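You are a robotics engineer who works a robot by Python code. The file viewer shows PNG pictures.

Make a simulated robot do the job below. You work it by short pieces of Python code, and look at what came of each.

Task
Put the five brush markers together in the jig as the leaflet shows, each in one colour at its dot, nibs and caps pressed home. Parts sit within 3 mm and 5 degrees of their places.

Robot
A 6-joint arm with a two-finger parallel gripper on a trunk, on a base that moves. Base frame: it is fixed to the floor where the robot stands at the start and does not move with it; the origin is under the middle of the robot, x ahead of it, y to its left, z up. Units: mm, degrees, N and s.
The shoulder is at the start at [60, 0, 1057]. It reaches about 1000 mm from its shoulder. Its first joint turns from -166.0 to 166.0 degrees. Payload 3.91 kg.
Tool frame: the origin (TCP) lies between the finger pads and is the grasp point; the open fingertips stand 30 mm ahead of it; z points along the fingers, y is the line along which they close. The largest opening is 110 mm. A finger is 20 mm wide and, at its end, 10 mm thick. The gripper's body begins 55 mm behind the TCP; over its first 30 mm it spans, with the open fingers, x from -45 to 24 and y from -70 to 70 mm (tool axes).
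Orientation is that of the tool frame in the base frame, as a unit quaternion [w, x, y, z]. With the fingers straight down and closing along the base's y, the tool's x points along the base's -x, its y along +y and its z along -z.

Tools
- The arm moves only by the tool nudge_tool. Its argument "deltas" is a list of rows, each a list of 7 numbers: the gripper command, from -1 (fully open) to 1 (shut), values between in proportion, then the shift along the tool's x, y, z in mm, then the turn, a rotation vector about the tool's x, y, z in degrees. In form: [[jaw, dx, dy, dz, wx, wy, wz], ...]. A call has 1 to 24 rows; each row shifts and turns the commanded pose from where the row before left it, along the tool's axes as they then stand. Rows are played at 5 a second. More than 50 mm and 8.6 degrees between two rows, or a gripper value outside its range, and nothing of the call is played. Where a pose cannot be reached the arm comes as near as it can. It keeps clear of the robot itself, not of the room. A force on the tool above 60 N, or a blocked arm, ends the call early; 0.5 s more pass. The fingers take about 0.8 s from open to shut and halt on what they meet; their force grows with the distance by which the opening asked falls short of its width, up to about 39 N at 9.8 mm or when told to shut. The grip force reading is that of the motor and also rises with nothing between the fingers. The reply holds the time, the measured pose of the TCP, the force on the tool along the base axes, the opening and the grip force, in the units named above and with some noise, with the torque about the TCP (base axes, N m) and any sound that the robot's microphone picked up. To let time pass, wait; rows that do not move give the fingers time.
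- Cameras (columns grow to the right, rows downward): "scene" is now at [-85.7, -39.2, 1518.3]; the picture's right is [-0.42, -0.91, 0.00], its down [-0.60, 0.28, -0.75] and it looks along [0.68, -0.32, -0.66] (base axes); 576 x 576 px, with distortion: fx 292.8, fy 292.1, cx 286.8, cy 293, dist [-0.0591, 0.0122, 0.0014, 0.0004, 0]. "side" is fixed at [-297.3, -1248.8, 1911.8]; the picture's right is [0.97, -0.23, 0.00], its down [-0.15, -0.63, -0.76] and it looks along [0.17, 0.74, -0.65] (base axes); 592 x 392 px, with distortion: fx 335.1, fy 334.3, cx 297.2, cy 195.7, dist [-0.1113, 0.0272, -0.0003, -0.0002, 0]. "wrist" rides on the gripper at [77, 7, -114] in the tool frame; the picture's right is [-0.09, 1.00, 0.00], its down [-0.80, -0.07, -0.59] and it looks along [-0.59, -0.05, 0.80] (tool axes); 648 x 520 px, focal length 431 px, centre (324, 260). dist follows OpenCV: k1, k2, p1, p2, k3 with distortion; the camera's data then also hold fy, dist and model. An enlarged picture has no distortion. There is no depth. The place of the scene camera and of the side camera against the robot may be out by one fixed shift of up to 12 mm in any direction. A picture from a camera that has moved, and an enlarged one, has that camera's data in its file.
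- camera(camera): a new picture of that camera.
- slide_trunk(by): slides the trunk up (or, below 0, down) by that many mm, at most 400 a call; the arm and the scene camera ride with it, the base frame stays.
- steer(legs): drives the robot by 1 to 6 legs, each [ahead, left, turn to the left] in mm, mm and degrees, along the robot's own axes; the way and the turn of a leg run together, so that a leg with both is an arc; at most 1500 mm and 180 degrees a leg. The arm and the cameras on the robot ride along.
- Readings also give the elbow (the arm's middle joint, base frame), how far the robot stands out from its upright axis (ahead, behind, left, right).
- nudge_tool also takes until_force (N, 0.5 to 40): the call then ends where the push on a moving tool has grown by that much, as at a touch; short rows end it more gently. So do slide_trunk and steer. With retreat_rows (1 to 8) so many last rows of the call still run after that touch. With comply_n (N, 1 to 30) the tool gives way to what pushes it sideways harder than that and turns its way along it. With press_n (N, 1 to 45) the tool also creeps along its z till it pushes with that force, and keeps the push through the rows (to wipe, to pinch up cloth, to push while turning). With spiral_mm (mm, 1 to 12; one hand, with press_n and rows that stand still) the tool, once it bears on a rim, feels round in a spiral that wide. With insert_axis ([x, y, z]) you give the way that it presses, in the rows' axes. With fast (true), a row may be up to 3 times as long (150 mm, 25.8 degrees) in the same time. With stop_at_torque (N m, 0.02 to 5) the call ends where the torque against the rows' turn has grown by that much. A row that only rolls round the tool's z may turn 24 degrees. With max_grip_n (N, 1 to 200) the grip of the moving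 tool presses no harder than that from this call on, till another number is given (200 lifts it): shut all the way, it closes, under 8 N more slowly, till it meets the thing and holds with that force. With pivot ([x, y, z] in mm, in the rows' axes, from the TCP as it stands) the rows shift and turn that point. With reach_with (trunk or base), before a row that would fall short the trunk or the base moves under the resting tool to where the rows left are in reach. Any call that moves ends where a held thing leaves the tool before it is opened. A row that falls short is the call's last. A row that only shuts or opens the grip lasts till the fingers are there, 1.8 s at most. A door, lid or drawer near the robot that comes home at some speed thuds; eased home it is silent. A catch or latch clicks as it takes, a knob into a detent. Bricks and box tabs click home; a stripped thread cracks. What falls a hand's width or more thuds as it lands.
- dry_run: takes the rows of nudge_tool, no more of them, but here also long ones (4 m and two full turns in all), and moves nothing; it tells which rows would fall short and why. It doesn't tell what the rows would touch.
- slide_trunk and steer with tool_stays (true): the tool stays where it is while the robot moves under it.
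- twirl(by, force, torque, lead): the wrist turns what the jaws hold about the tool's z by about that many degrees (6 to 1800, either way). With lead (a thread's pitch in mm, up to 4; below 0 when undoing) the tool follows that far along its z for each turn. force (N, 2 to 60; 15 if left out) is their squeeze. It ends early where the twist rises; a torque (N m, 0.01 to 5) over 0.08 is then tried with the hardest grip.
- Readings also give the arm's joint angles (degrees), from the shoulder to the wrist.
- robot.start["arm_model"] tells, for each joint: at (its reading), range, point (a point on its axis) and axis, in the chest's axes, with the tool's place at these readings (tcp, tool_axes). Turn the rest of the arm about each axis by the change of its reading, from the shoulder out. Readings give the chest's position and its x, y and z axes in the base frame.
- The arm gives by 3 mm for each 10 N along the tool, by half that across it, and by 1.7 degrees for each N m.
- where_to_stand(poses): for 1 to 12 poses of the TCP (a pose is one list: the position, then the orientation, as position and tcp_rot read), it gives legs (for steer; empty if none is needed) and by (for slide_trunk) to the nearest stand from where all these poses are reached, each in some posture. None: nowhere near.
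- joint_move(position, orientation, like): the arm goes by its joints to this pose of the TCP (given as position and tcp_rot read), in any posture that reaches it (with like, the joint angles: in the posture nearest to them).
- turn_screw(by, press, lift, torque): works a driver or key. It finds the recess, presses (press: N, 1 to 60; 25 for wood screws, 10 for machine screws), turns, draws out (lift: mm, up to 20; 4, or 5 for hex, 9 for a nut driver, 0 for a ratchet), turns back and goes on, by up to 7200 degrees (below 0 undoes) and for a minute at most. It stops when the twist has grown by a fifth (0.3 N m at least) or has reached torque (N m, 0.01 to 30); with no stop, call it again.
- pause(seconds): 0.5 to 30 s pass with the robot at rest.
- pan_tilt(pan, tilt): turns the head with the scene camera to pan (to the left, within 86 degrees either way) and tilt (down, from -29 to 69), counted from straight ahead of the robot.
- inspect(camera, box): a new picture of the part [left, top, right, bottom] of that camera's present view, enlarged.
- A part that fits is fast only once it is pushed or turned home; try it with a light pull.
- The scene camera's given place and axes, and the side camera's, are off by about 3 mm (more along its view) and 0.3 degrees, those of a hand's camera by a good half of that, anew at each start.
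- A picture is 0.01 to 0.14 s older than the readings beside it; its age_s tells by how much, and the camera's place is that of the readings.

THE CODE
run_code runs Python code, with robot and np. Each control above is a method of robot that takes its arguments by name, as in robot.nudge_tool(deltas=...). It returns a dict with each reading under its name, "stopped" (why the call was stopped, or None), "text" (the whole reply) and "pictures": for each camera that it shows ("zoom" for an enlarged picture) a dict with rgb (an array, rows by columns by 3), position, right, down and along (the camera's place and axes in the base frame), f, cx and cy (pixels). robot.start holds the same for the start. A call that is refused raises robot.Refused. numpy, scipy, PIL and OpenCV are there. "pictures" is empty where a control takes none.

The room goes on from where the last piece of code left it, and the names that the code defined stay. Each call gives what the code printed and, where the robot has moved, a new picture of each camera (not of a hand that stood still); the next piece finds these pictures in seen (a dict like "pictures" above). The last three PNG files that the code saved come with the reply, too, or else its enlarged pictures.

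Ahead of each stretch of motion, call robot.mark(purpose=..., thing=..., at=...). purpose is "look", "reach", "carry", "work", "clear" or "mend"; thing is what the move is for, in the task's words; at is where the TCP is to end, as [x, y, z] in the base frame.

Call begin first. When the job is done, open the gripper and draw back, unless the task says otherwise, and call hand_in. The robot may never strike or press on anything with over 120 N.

Request:
begin()

```text
The code runs in /workdir/runs/start0.
clock: 0.0
position: [385.4, 49.4, 1172.4]
tcp_rot: [0.0, 0.0, 1.0, 0.0]
contact_force: [-0.3, -0.2, -0.1]
ft_torque: [0.02, 0.0, 0.0]
gripper_width: 110.1
gripper_force: 0.0
joint angles: [-20.1, 3.4, 0.0, 96.5, 0.0, 80.1, 20.1]
elbow: [36.2, -7.8, 1490.2]
trunk travel left (down, up): [-472.0, 68.0]
robot x, y, heading: [2.2, -1.4, -0.1]
stands out: [431.0, 280.0, 280.0, 280.0]
chest position: [-0.7, -0.4, 1057.7]
chest axes: [[1.0, 0.0, -0.0001], [0.0, 1.0, -0.0001], [0.0001, 0.0001, 1.0]]
head pan, tilt: [-25.1, 41.5]
at 0 s; pictures: scene, wrist, side
```

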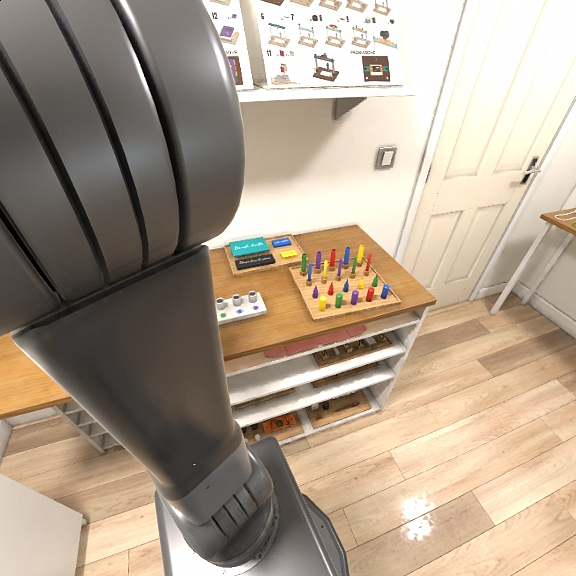

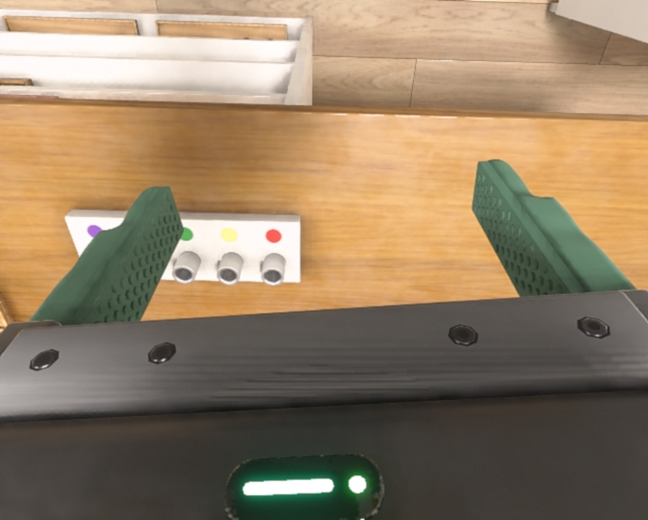

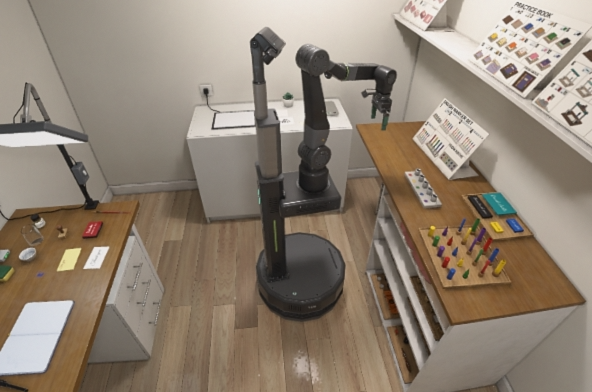

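```python
import json
print({k:(v if k!='pictures' else None) for k,v in robot.start.items()})
from PIL import Image
def save(p,name):
    Image.fromarray(p['rgb']).save(name)
r=robot.inspect(camera='side',box=[405,90,495,185]); save(r['pictures']['zoom'],'a.png')
print({k:v for k,v in r['pictures']['zoom'].items() if k!='rgb'}, r['pictures']['zoom']['rgb'].shape)
r=robot.inspect(camera='scene',box=[285,230,405,330]); save(r['pictures']['zoom'],'b.png')
print({k:v for k,v in r['pictures']['zoom'].items() if k!='rgb'}, r['pictures']['zoom']['rgb'].shape)
r=robot.inspect(camera='side',box=[410,200,520,300]); save(r['pictures']['zoom'],'c.png')
```

```text
{'stopped': None, 'text': 'clock: 0.0\nposition: [385.4, 49.4, 1172.4]\ntcp_rot: [0.0, 0.0, 1.0, 0.0]\ncontact_force: [-0.3, -0.2, -0.1]\nft_torque: [0.02, 0.0, 0.0]\ngripper_width: 110.1\ngripper_force: 0.0\njoint angles: [-20.1, 3.4, 0.0, 96.5, 0.0, 80.1, 20.1]\nelbow: [36.2, -7.8, 1490.2]\ntrunk travel left (down, up): [-472.0, 68.0]\nrobot x, y, heading: [2.2, -1.4, -0.1]\nstands out: [431.0, 280.0, 280.0, 280.0]\nchest position: [-0.7, -0.4, 1057.7]\nchest axes: [[1.0, 0.0, -0.0001], [0.0, 1.0, -0.0001], [0.0001, 0.0001, 1.0]]\nhead pan, tilt: [-25.1, 41.5]', 'clock': 0.0, 'position': [385.4, 49.4, 1172.4], 'tcp_rot': [0.0, 0.0, 1.0, 0.0], 'contact_force': [-0.3, -0.2, -0.1], 'ft_torque': [0.02, 0.0, 0.0], 'gripper_width': 110.1, 'gripper_force': 0.0, 'joint angles': [-20.1, 3.4, 0.0, 96.5, 0.0, 80.1, 20.1], 'elbow': [36.2, -7.8, 1490.2], 'trunk travel left (down, up)': [-472.0, 68.0], 'robot x, y, heading': [2.2, -1.4, -0.1], 'stands out': [431.0, 280.0, 280.0, 280.0], 'chest position': [-0.7, -0.4, 1057.7], 'chest axes': [[1.0, 0.0, -0.0001], [0.0, 1.0, -0.0001], [0.0001, 0.0001, 1.0]], 'head pan, tilt': [-25.1, 41.5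], 'pictures': None, 'arm_model': {'at': [-20.05, 3.43, 0.0, 96.48, 0.0, 80.09, 20.06], 'range': [[-164.0, 164.0], [-84.0, 118.0], [0.0, 0.0], [2.0, 152.0], [-164.0, 164.0], [-115.0, 115.0], [-172.0, 172.0]], 'point': [[59.9, -0.1, -179.9], [59.9, -0.1, 0.1], [67.1, 2.5, 128.9], [37.1, -8.5, 432.3], [135.6, 27.5, 363.3], [384.5, 49.0, 321.2], [384.5, 49.0, 251.2]], 'axis': [[0.0001, 0.0001, -1.0], [-0.3429, 0.9394, 0.0001], [0.0, 0.0, 0.0], [-0.3429, 0.9394, 0.0001], [0.9254, 0.3378, -0.1719], [-0.3429, 0.9394, 0.0], [0.0001, 0.0001, -1.0]], 'slides': [False, False, False, False, False, False, False], 'tcp': [384.5, 49.0, 116.2], 'tool_axes': [[-1.0, 0.0002, -0.0001], [0.0002, 1.0, 0.0001], [0.0001, 0.0001, -1.0]]}}
{'position': array([ -297.3, -1248.8,  1911.8]), 'right': array([ 0.9743, -0.2251,  0.    ]), 'down': array([-0.1464, -0.6338, -0.7595]), 'along': array([ 0.171 ,  0.74  , -0.6505]), 'f': 1309.1, 'cx': -323.4, 'cy': 434.7, 'age_s': 0.023} (393, 592, 3)
{'position': array([ -85.7,  -39.2, 1518.3]), 'right': array([-4.243e-01, -9.055e-01,  2.000e-04]), 'down': array([-0.6003,  0.2811, -0.7488]), 'along': array([ 0.678 , -0.3178, -0.6628]), 'f': 1388.8, 'cx': 8.3, 'cy': 351.1, 'age_s': 0.026} (576, 576, 3)
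at 0 s; pictures: a.png, b.png, c.png
```

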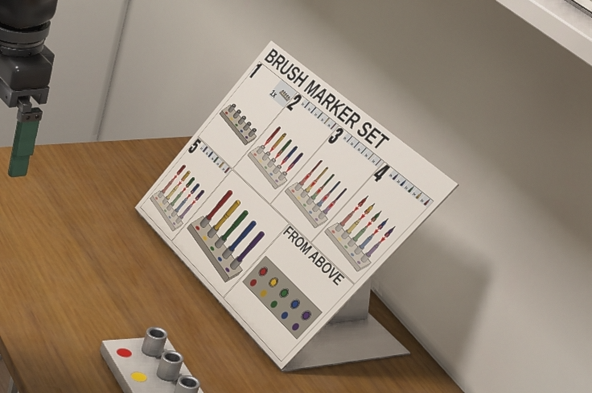

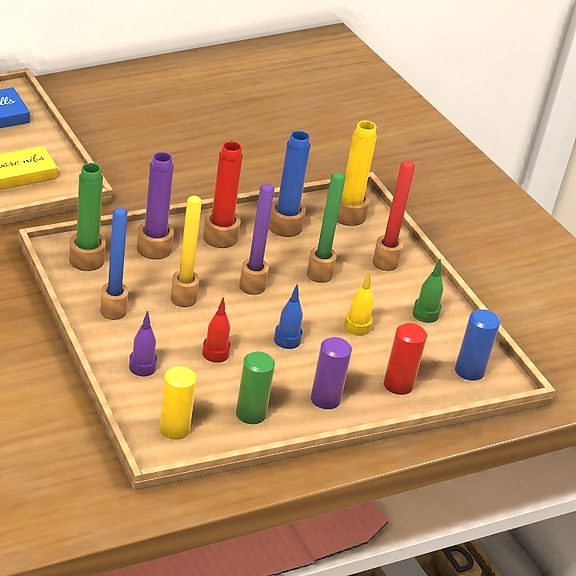

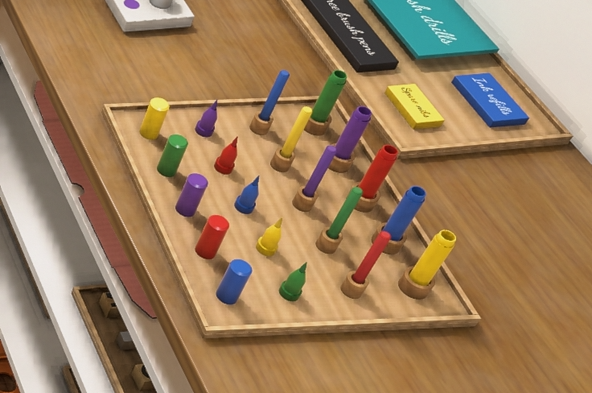

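```python
def zoom(cam,box,name=None,scale=1):
    r=robot.inspect(camera=cam,box=box); p=r['pictures']['zoom']
    if name:
        im=Image.fromarray(p['rgb'])
        if scale!=1: im=im.resize((int(im.width*scale),int(im.height*scale)),Image.LANCZOS)
        im.save(name)
    return p
p=zoom('side',[425,95,475,145],'a.png',2)
p=zoom('side',[440,115,490,165],'b.png',2)
p=zoom('side',[412,125,462,175],'c.png',2)
```

```text
at 0 s; pictures: a.png, b.png, c.png
```

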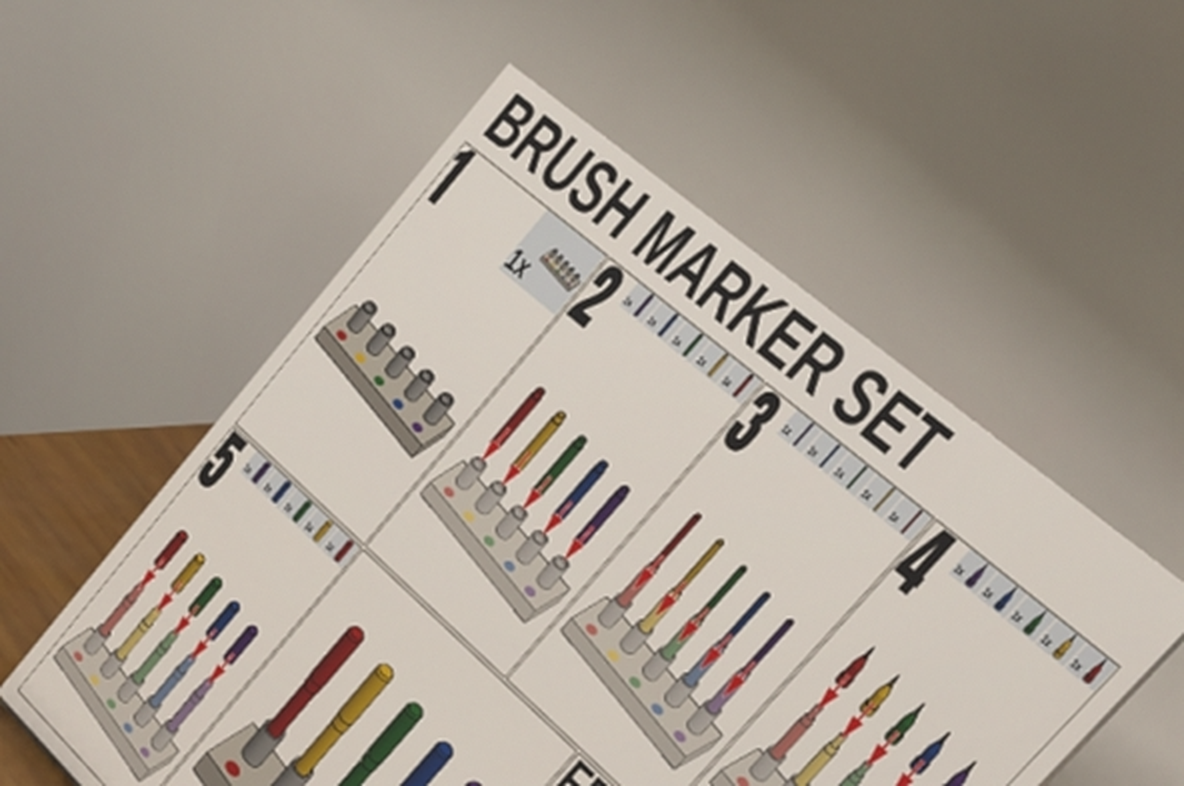

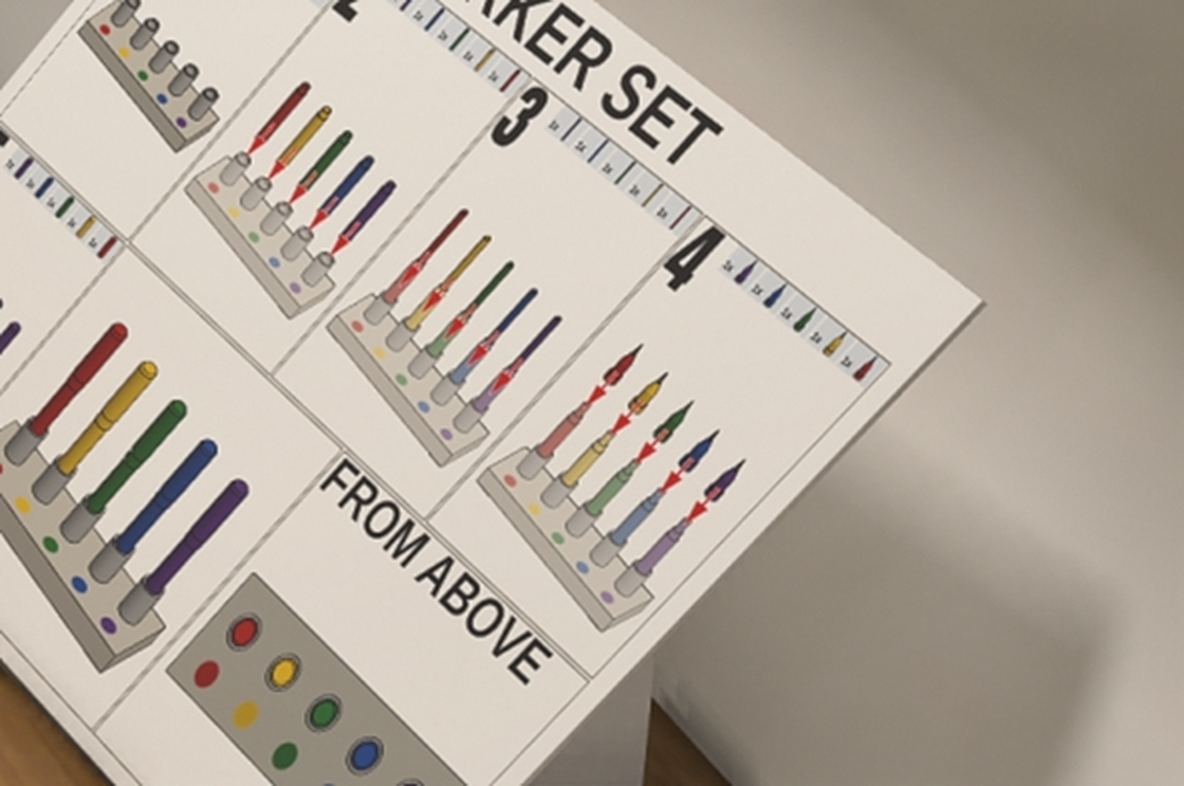

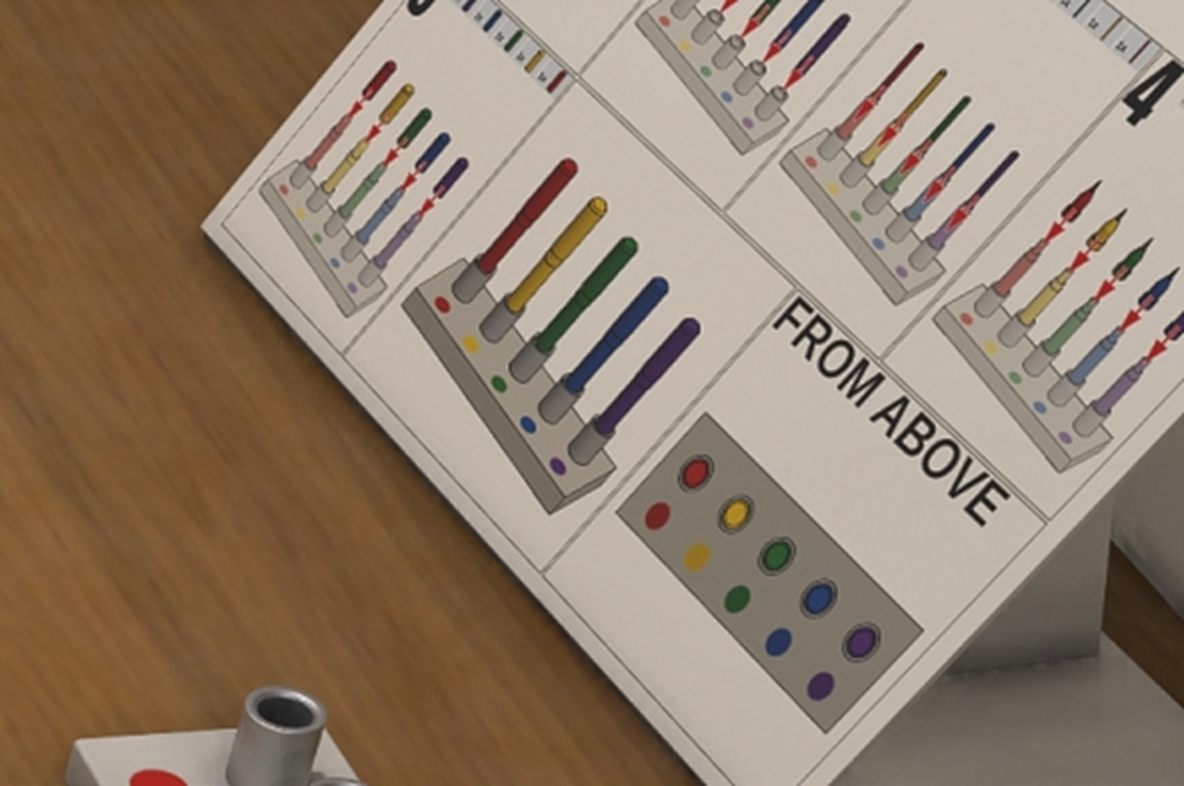

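```python
P={}
P['jig_side']=zoom('side',[398,165,448,212],'a.png',2)
P['jig_scene']=zoom('scene',[205,275,275,335],'b.png',2)
P['jig_wrist']=zoom('wrist',[160,200,320,300],'c.png',2)
for k in P: print(k,{a:b for a,b in P[k].items() if a!='rgb'},P[k]['rgb'].shape)
for k,v in robot.start['pictures'].items(): print(k,{a:b for a,b in v.items() if a!='rgb'})
```

```text
jig_side {'position': array([ -297.3, -1248.8,  1911.8]), 'right': array([ 0.9743, -0.2251,  0.    ]), 'down': array([-0.1464, -0.6338, -0.7595]), 'along': array([ 0.171 ,  0.74  , -0.6505]), 'f': 2729.2, 'cx': -747.5, 'cy': 256.4, 'age_s': 0.023} (393, 592, 3)
jig_scene {'position': array([ -85.7,  -39.2, 1518.3]), 'right': array([-4.243e-01, -9.055e-01,  2.000e-04]), 'down': array([-0.6003,  0.2811, -0.7488]), 'along': array([ 0.678 , -0.3178, -0.6628]), 'f': 2393.8, 'cx': 672.1, 'cy': 189.1, 'age_s': 0.026} (576, 576, 3)
jig_wrist {'position': array([ 309.5,   56.1, 1289.1]), 'right': array([ 8.760e-02,  9.962e-01, -3.000e-04]), 'down': array([ 0.8007, -0.0702,  0.595 ]), 'along': array([ 0.5927, -0.0524, -0.8037]), 'f': 1745.5, 'cx': 664.2, 'cy': 300.5, 'age_s': 0.022} (520, 648, 3)
scene {'position': array([ -85.7,  -39.2, 1518.3]), 'right': array([-4.243e-01, -9.055e-01,  2.000e-04]), 'down': array([-0.6003,  0.2811, -0.7488]), 'along': array([ 0.678 , -0.3178, -0.6628]), 'f': 292.8, 'cx': 286.8, 'cy': 293.0, 'fy': 292.1, 'dist': array([-0.0591,  0.0122,  0.0014,  0.0004,  0.    ]), 'model': 'radial', 'age_s': 0.026}
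wrist {'position': array([ 309.5,   56.1, 1289.1]), 'right': array([ 8.760e-02,  9.962e-01, -3.000e-04]), 'down': array([ 0.8007, -0.0702,  0.595 ]), 'along': array([ 0.5927, -0.0524, -0.8037]), 'f': 431.0, 'cx': 324.0, 'cy': 260.0, 'age_s': 0.022}
side {'position': array([ -297.3, -1248.8,  1911.8]), 'right': array([ 0.9743, -0.2251,  0.    ]), 'down': array([-0.1464, -0.6338, -0.7595]), 'along': array([ 0.171 ,  0.74  , -0.6505]), 'f': 335.1, 'cx': 297.2, 'cy': 195.7, 'fy': 334.3, 'dist': array([-0.1113,  0.0272, -0.0003, -0.0002,  0.    ]), 'model': 'radial', 'age_s': 0.023}
at 0 s; pictures: a.png, b.png, c.png
```

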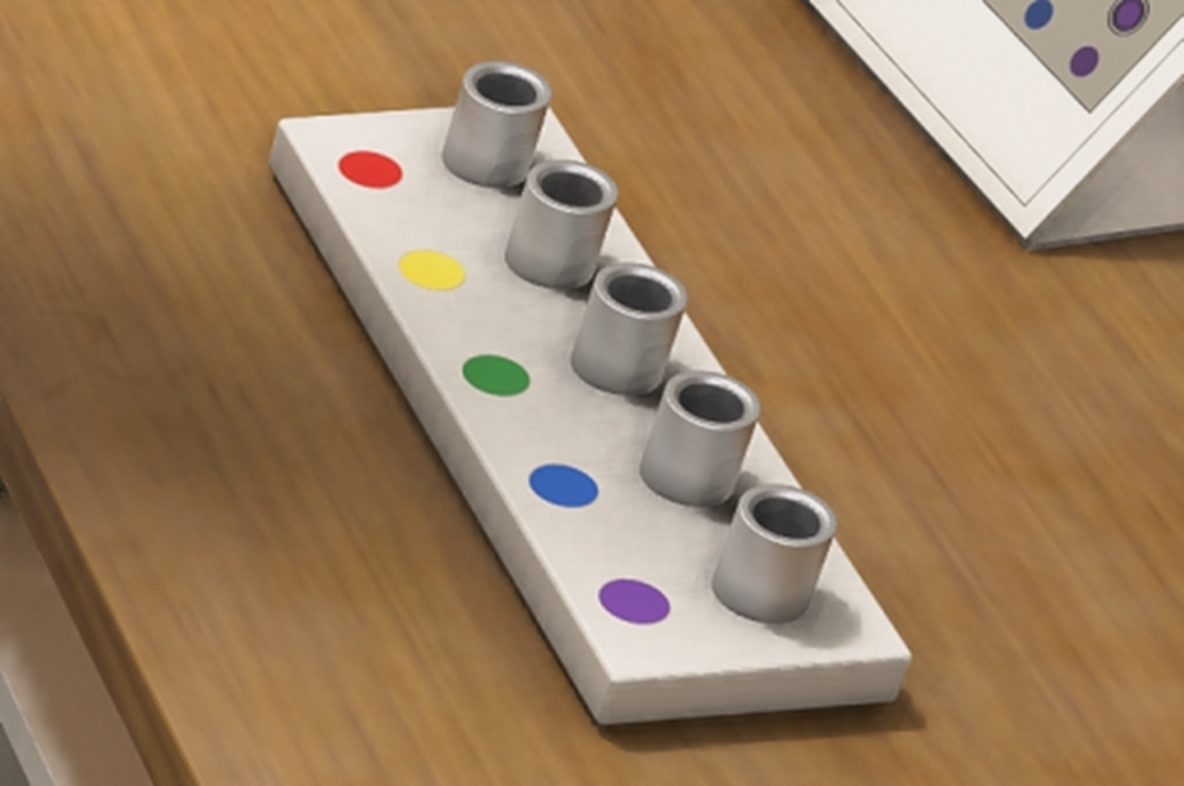

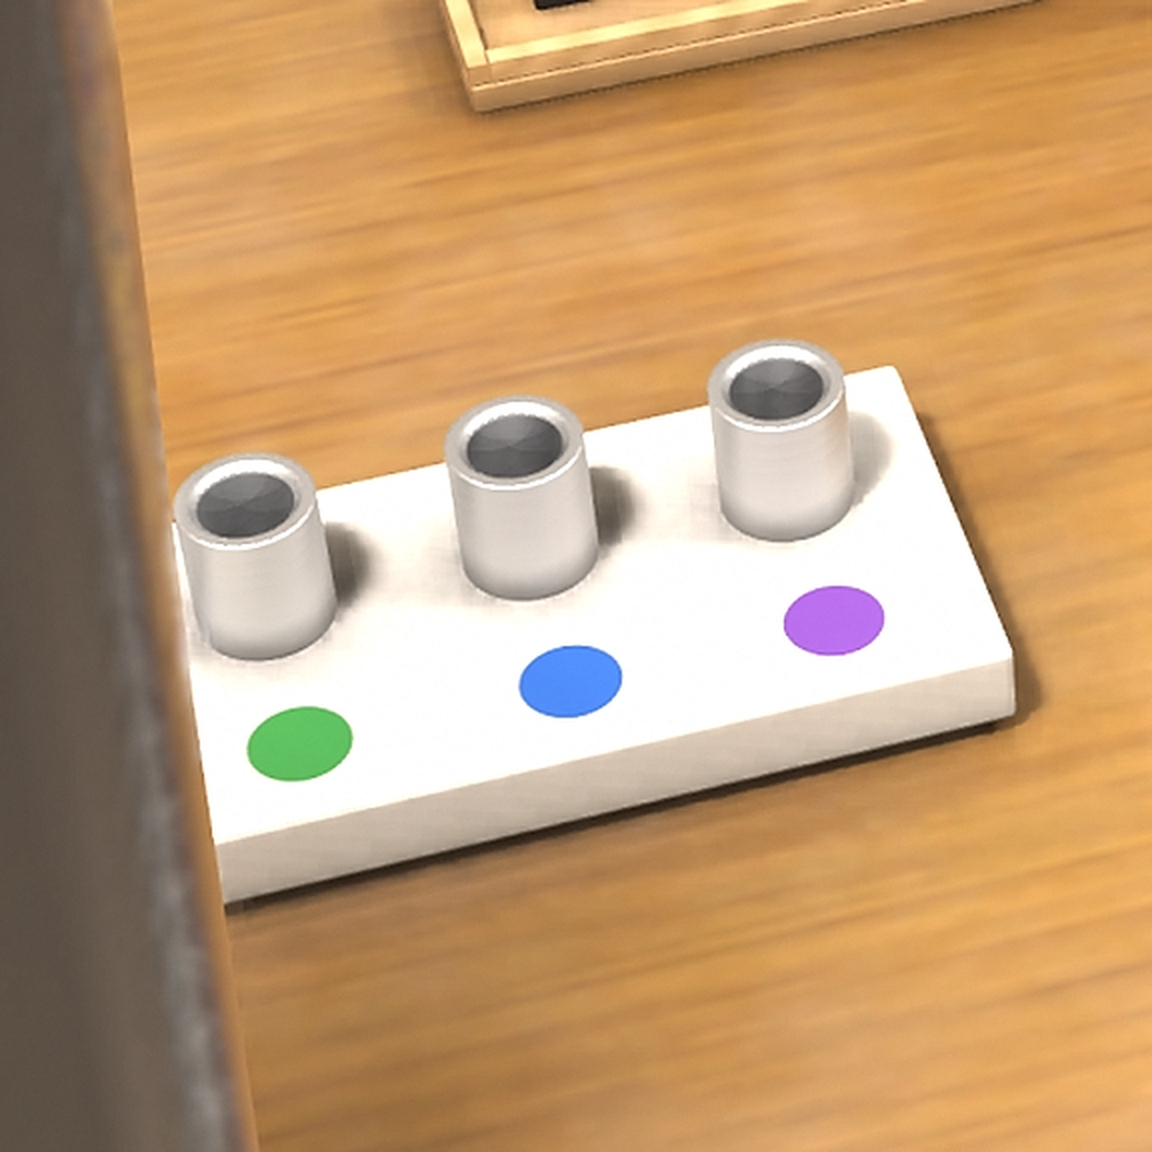

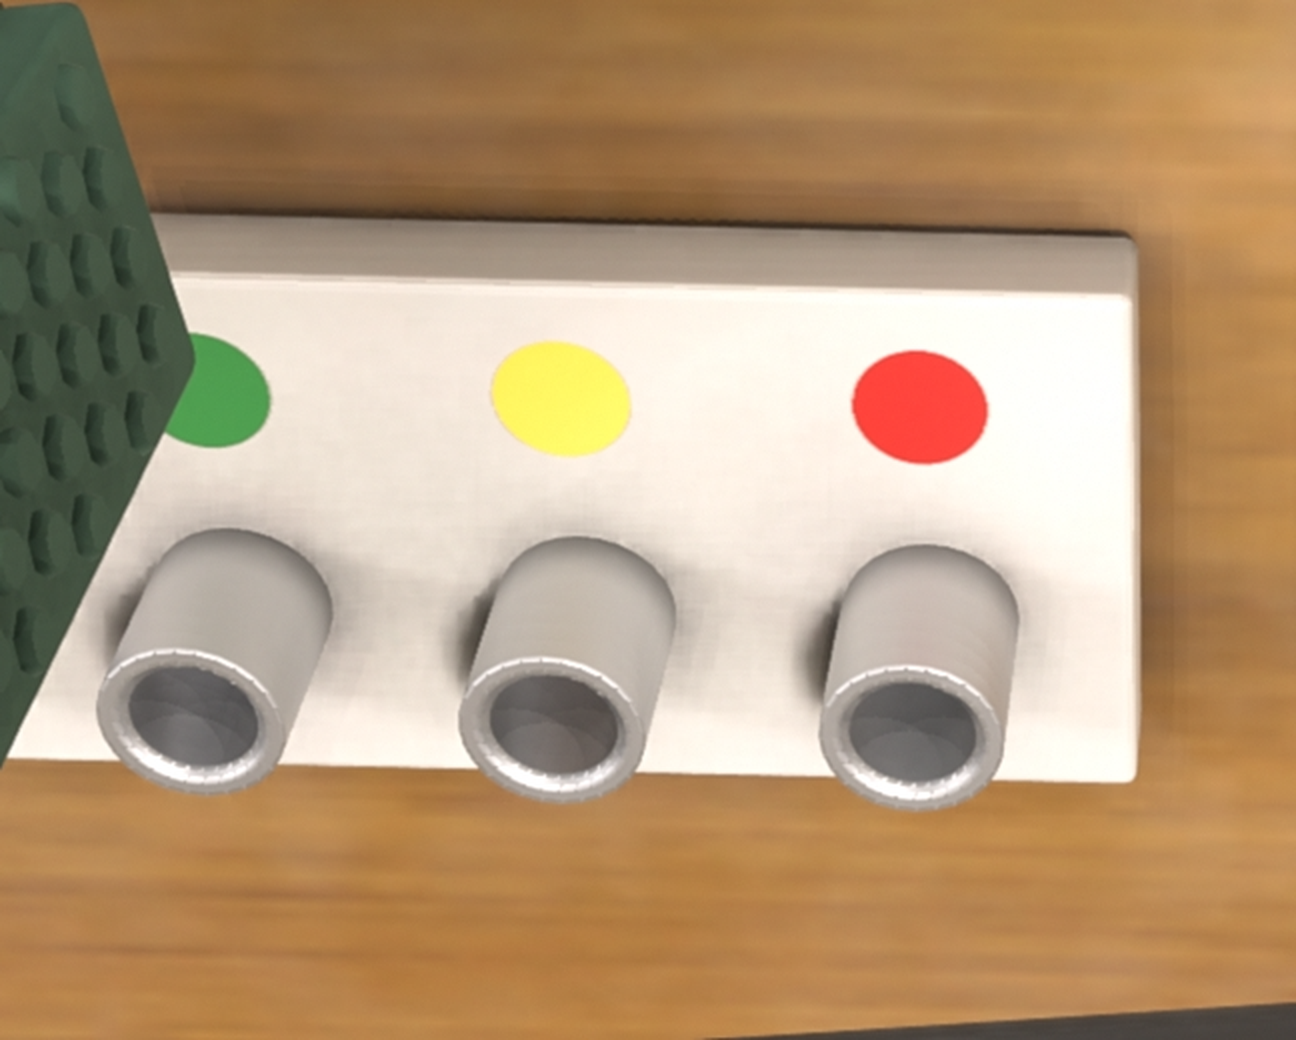

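```python
np.set_printoptions(precision=2,suppress=True,linewidth=160)
def ray(p,u,v):
    d=p['along']+p['right']*(u-p['cx'])/p['f']+p['down']*(v-p['cy'])/p['f']
    return np.array(p['position'],float), d/np.linalg.norm(d)
def proj(p,X):
    d=np.asarray(X,float)-p['position']; z=d@p['along']
    return np.stack([p['cx']+p['f']*(d@p['right'])/z, p['cy']+p['f']*(d@p['down'])/z],-1)
def tri(rays):
    A=np.zeros((3,3));b=np.zeros(3)
    for o,d in rays:
        M=np.eye(3)-np.outer(d,d);A+=M;b+=M@o
    X=np.linalg.solve(A,b)
    return X,[float(np.linalg.norm((np.eye(3)-np.outer(d,d))@(X-o))) for o,d in rays]
def atz(p,u,v,z):
    o,d=ray(p,u,v); return o+d*(z-o[2])/d[2]
side={'dr':(370,169),'dy':(432,270),'dg':(496,375),'db':(563,485),'dp':(634,601),'sr':(506,87),'sy':(571,187),'sg':(639,291),'sb':(711,401),'sp':(786,516)}
scene={'dg':(300,743),'db':(570,681),'dp':(834,620),'sg':(245,499),'sb':(514,442),'sp':(776,385)}
wr={'dr':(920,407),'dy':(561,398),'sr':(912,738),'sy':(551,730),'sg':(190,722)}
for k in side:
    rs=[ray(P['jig_side'],side[k][0]/2,side[k][1]/2)]
    if k in scene: rs.append(ray(P['jig_scene'],scene[k][0]/2,scene[k][1]/2))
    if k in wr: rs.append(ray(P['jig_wrist'],wr[k][0]/2,wr[k][1]/2))
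    print(k,*tri(rs))
k='sg';print(tri([ray(P['jig_scene'],scene[k][0]/2,scene[k][1]/2),ray(P['jig_wrist'],wr[k][0]/2,wr[k][1]/2)]))
P['t_scene']=zoom('scene',[295,237,395,322],'a.png',2)
P['t_side']=zoom('side',[420,212,510,284],'b.png',2)
```

```text
dr [588.62 -28.92 863.87] [4.863028956542015, 4.8630289565419345]
dy [582.47 -80.96 863.9 ] [4.872295523385846, 4.872295523385955]
dg [ 581.05 -129.53  860.64] [3.2685607308241127, 3.2685607308242006]
db [ 574.61 -181.52  861.03] [3.17770921260529, 3.1777092126053588]
dp [ 568.26 -233.72  861.4 ] [3.0831816982779636, 3.083181698277955]
sr [626.9  -33.22 892.62] [4.400441795436162, 4.40044179543637]
sy [620.41 -85.46 892.94] [4.289120524482681, 4.289120524482661]
sg [ 614.3  -135.87  892.11] [4.852319254524502, 2.3799848296001285, 4.045671209909405]
sb [ 612.61 -185.97  890.13] [2.751609696416906, 2.7516096964169887]
sp [ 606.21 -238.05  890.44] [2.636282556454553, 2.6362825564544496]
(array([ 603.29, -132.37,  900.46]), [0.008325072863827892, 0.008325072863611976])
at 0 s; pictures: a.png, b.png
```

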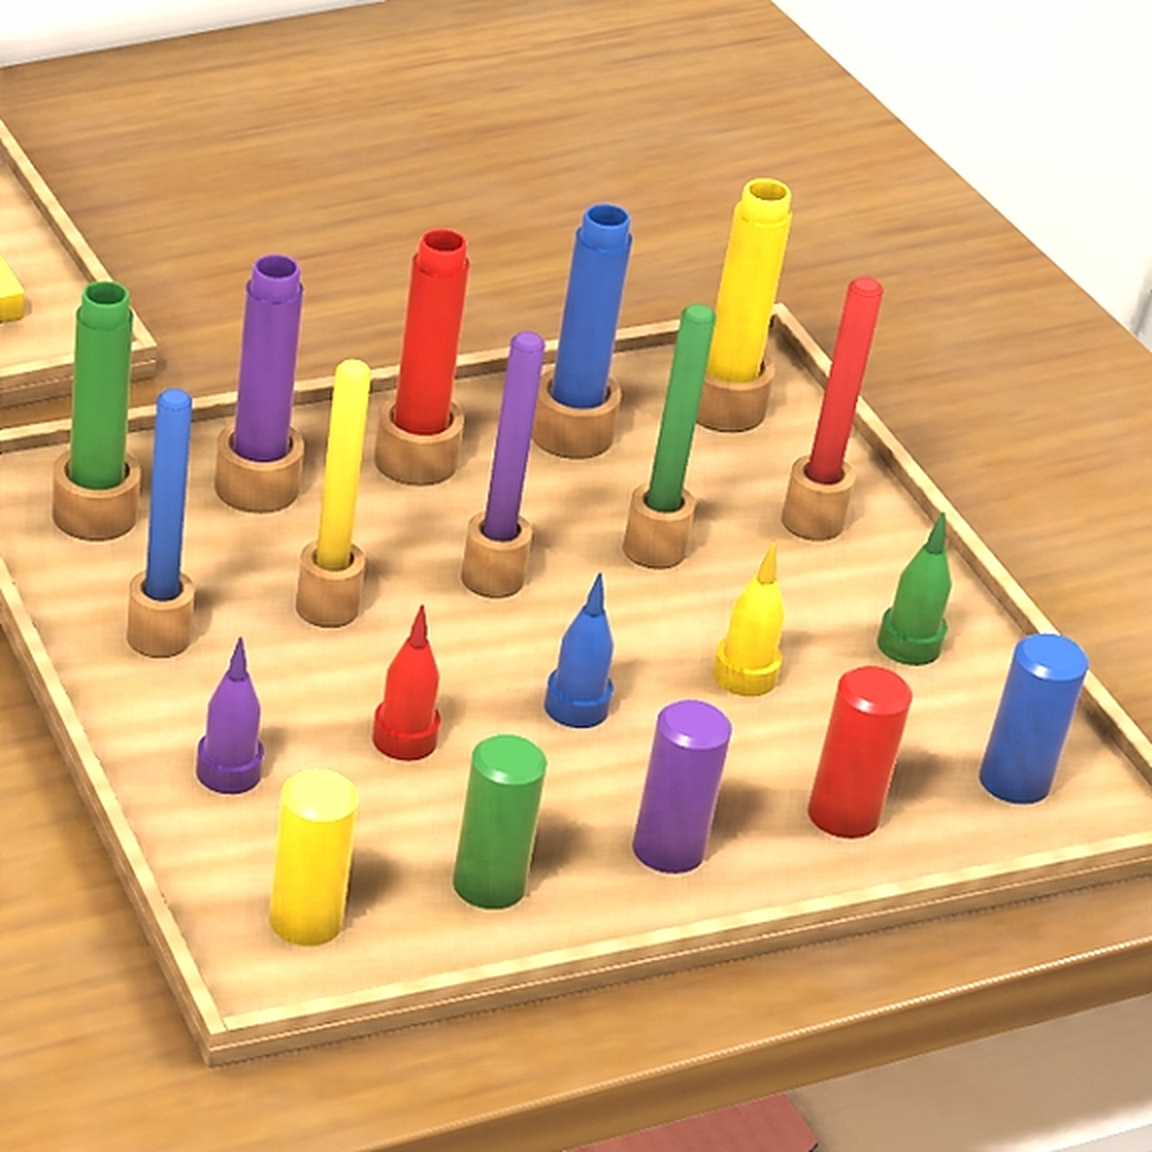

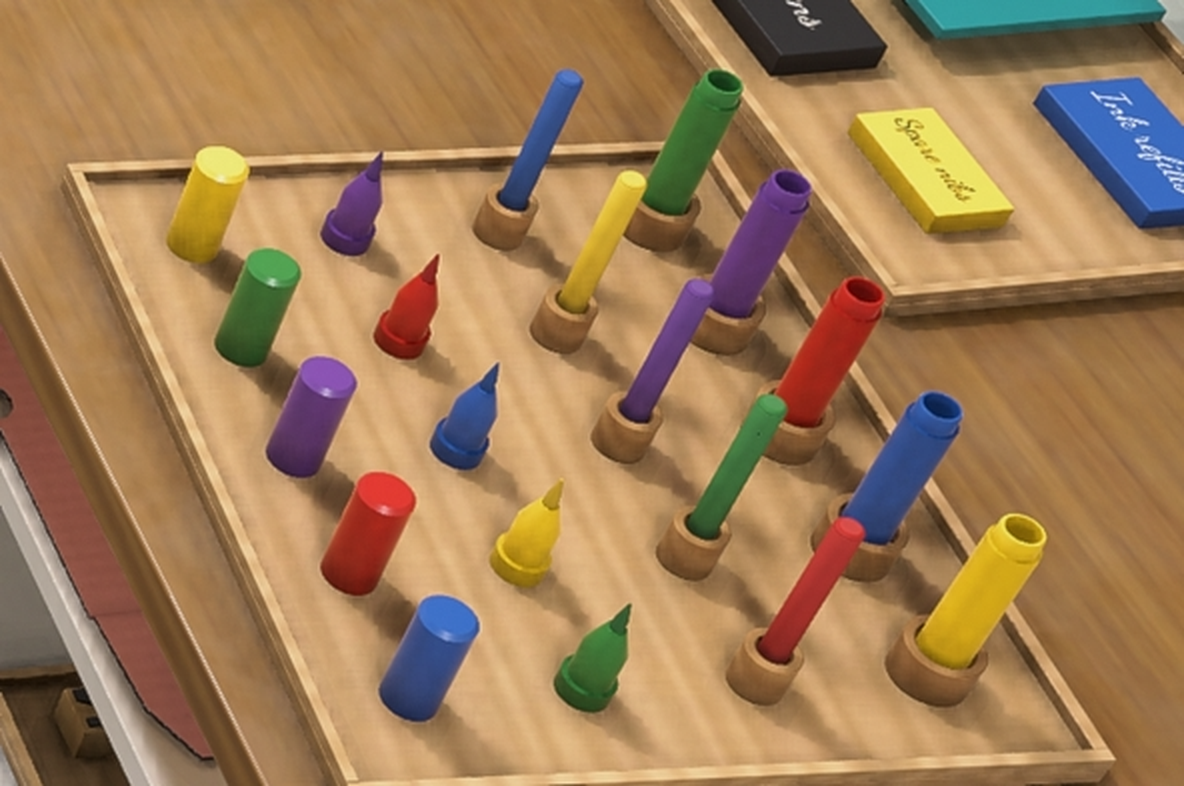

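```python
sc={'Bg':(105,293),'Bp':(275,267),'Br':(443,241),'Bb':(606,216),'By':(767,190),
    'Rb':(174,398),'Ry':(352,369),'Rp':(527,342),'Rg':(698,314),'Rr':(866,287),
    'Np':(240,637),'Nr':(422,604),'Nb':(600,572),'Ny':(772,541),'Ng':(942,511),
    'Cy':(319,793),'Cg':(508,758),'Cp':(694,723),'Cr':(874,689),'Cb':(1051,656)}
sd={'Bg':(722,82),'Bp':(791,183),'Br':(863,291),'Bb':(940,406),'By':(1021,528),
    'Rb':(569,78),'Ry':(631,180),'Rp':(699,289),'Rg':(770,404),'Rr':(848,527),
    'Np':(381,151),'Nr':(438,254),'Nb':(497,362),'Ny':(562,479),'Ng':(631,603),
    'Cy':(222,163),'Cg':(274,267),'Cp':(328,376),'Cr':(386,493),'Cb':(449,617)}
T0={}
for k in sc:
    X,e=tri([ray(P['t_scene'],sc[k][0]/2,sc[k][1]/2),ray(P['t_side'],sd[k][0]/2,sd[k][1]/2)]);T0[k]=X
    print(k,X,np.array(e))
P['n1']=zoom('scene',[308,278,348,318],'a.png',2)
P['b1']=zoom('scene',[296,248,336,298],'b.png',2)
P['n2']=zoom('side',[425,218,470,260],'c.png',2)
```

```text
Bg [ 676.28 -463.99  933.4 ] [1.84 1.84]
Bp [ 666.7  -519.28  933.37] [1.97 1.97]
Br [ 656.37 -574.73  933.7 ] [1.88 1.88]
Bb [ 646.47 -629.83  933.72] [1.82 1.82]
By [ 635.85 -684.82  934.57] [1.59 1.59]
Rb [ 611.77 -452.85  939.09] [2.11 2.11]
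Ry [ 601.58 -508.    939.16] [1.78 1.78]
Rp [ 591.73 -563.47  938.89] [1.88 1.88]
Rg [ 581.42 -618.53  939.33] [1.73 1.73]
Rr [ 571.44 -673.83  939.72] [1.92 1.92]
Np [ 547.01 -441.48  900.43] [2.55 2.55]
Nr [ 537.27 -497.08  900.47] [2.36 2.36]
Nb [ 526.9  -552.16  901.08] [2.21 2.21]
Ny [ 517.67 -607.45  900.63] [2.02 2.02]
Ng [ 507.83 -662.73  900.75] [2.04 2.04]
Cy [ 482.52 -430.3   897.19] [2.64 2.64]
Cg [ 472.96 -485.78  896.66] [2.53 2.53]
Cp [ 462.64 -541.07  897.13] [2.4 2.4]
Cr [ 452.83 -596.24  897.02] [2.17 2.17]
Cb [ 442.94 -651.44  897.29] [2.28 2.28]
at 0 s; pictures: a.png, b.png, c.png
```

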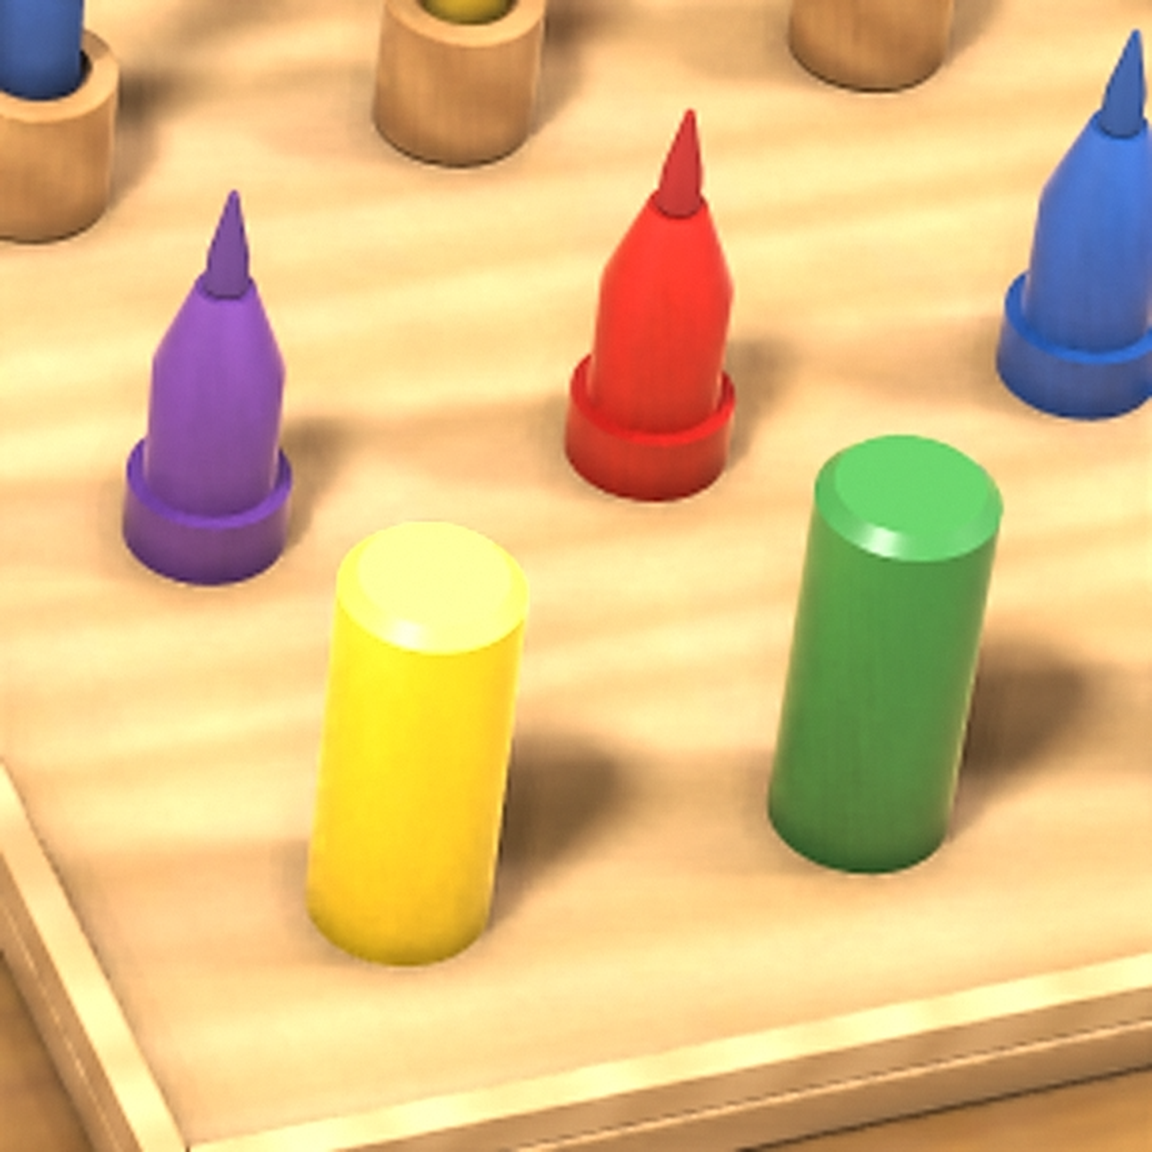

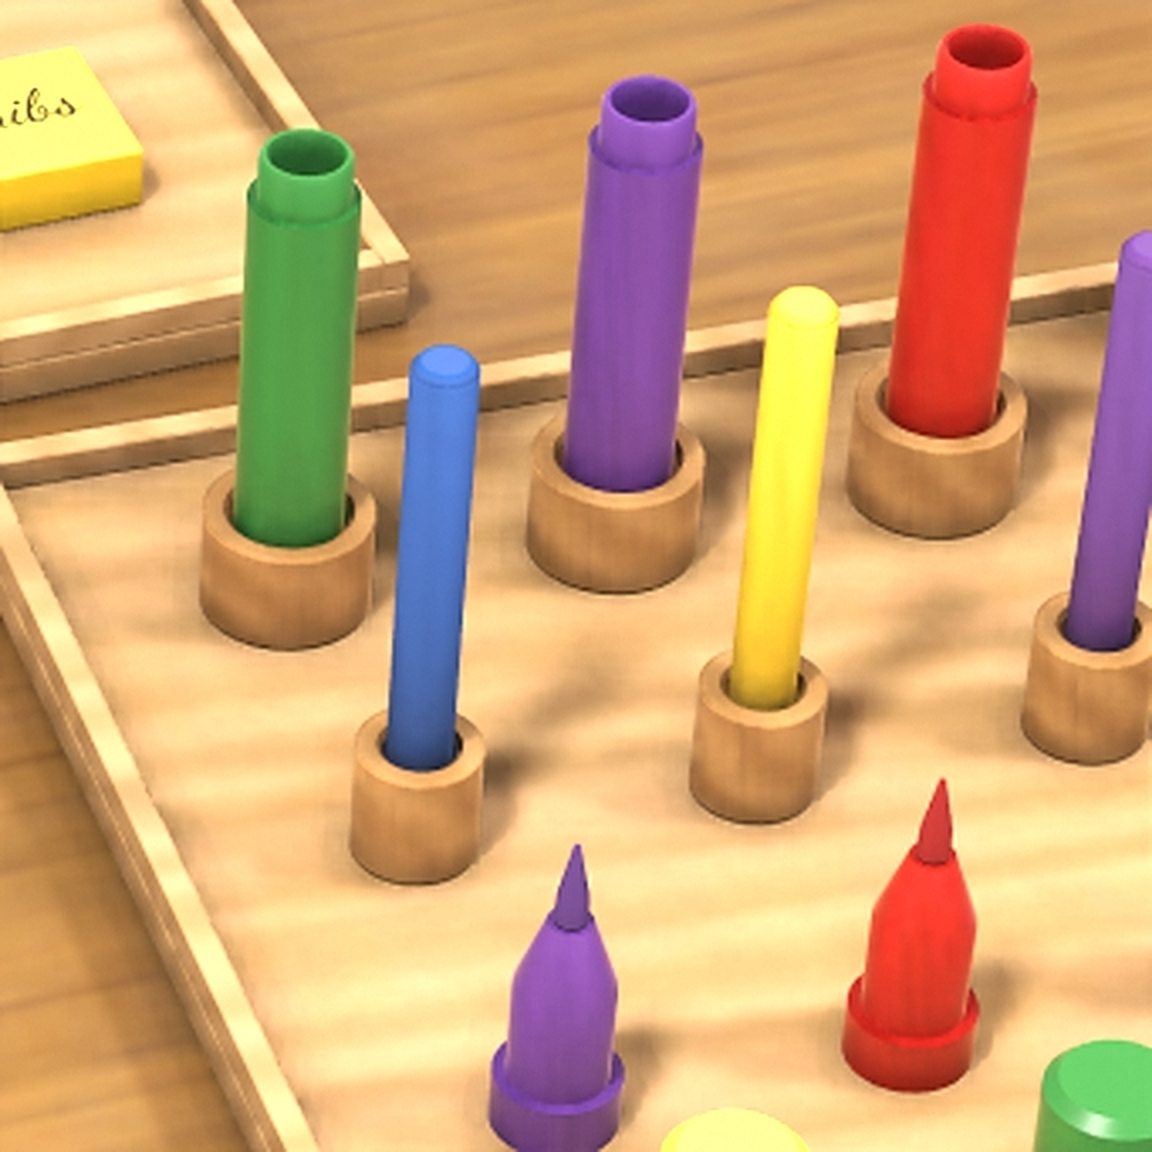

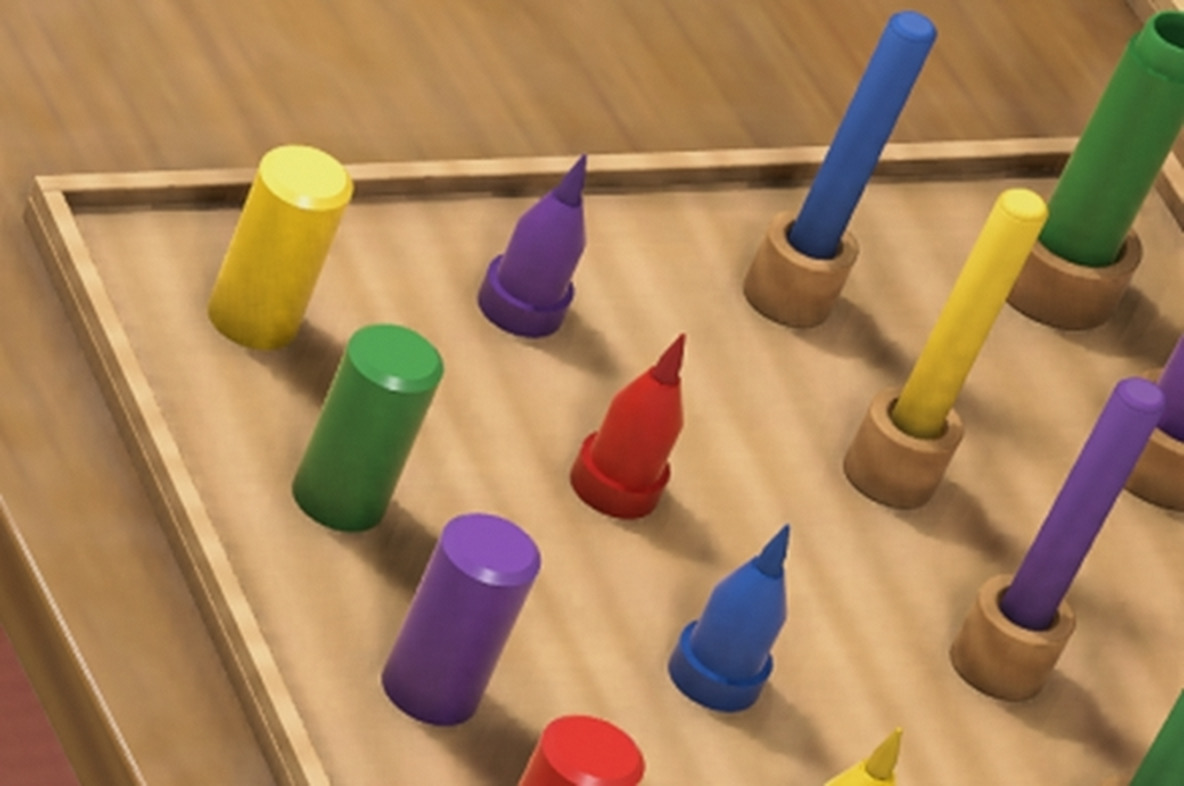

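```python
import cv2
from scipy.spatial.transform import Rotation as Rot
from scipy.optimize import least_squares
def atplane_vertical(p,u,v,C):
    # point on the ray nearest to the vertical line through C
    o,d=ray(p,u,v); t=((np.array(C[:2])-o[:2])@d[:2])/(d[:2]@d[:2]); X=o+t*d
    return X[2], np.linalg.norm(X[:2]-C[:2])
p=P['n1']
for nm,k,pts in [('nib','Nr',[(690,110),(680,200),(654,200),(706,204),(602,275),(734,295),(570,385),(735,400),(566,440),(729,455)]),
                 ('cap','Cg',[(910,487),(815,490),(1002,508),(768,805),(948,820)])]:
    print(nm,[np.round(atplane_vertical(p,u/2,v/2,T0[k]),1).tolist() for u,v in pts])
p=P['b1']
for nm,k,pts in [('bar','Bg',[(307,152),(260,152),(355,154),(268,152),(346,153),(248,195),(361,197),(237,515),(347,520),(203,510),(376,515),(200,590),(372,597)]),
                 ('res','Rb',[(445,363),(411,372),(480,374),(388,745),(456,750),(353,748),(485,753),(350,836),(481,842)])]:
    print(nm,[np.round(atplane_vertical(p,u/2,v/2,T0[k]),1).tolist() for u,v in pts])
w=robot.start['pictures']['wrist']
for uv in [(5,98),(320,110),(640,120)]: print(atz(w,*uv,845))
# tray corners, table edge in scene
p=P['t_scene']
print(atz(p,213/2,1066/2,845),atz(p,1150/2,940/2,845),atz(p,400/2,1140/2,845))
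print(tri([ray(P['jig_side'],603/2,724/2),ray(P['jig_scene'],1014/2,712/2)]))
p=zoom('side',[355,55,415,140],'a.png',2)
p=zoom('wrist',[0,130,260,340],'b.png',1.5)
print(robot.where_to_stand(poses=[[636,-685,940,0,0,1,0],[627,-33,1050,0,0,1,0],[443,-651,900,0,0,1,0],[482,-430,900,0,0,1,0]])['text'])
```

```text
nib [[897.6, 1.2], [884.0, 1.5], [883.5, 1.5], [883.9, 4.5], [871.1, 6.5], [870.6, 9.2], [853.3, 8.6], [854.3, 11.1], [844.5, 8.3], [845.5, 11.3]]
cap [[895.1, 1.7], [892.6, 8.6], [894.3, 12.0], [843.6, 8.5], [845.9, 11.9]]
bar [[931.6, 1.1], [931.3, 6.2], [931.6, 8.5], [931.3, 5.0], [931.7, 7.1], [923.2, 7.8], [923.7, 9.8], [860.7, 7.5], [860.7, 10.4], [861.5, 13.0], [862.1, 15.0], [845.1, 13.0], [845.3, 15.1]]
res [[936.9, 1.1], [934.9, 3.8], [935.3, 6.4], [863.9, 3.8], [863.8, 6.7], [863.0, 9.2], [863.6, 11.2], [845.2, 8.9], [845.7, 11.6]]
[ 407.61 -273.95  845.  ]
[447.12  39.75 845.  ]
[486.23 368.2  845.  ]
[ 443.01 -379.81  845.  ] [ 372.54 -644.91  845.  ] [ 398.26 -412.06  845.  ]
(array([ 547.19, -262.31,  842.98]), [3.2533737932465523, 3.2533737932466904])
legs: [[75.0, -300.0, 0.0]]
by: 0.0
at 0 s; pictures: scene, wrist, side, a.png, b.png
```

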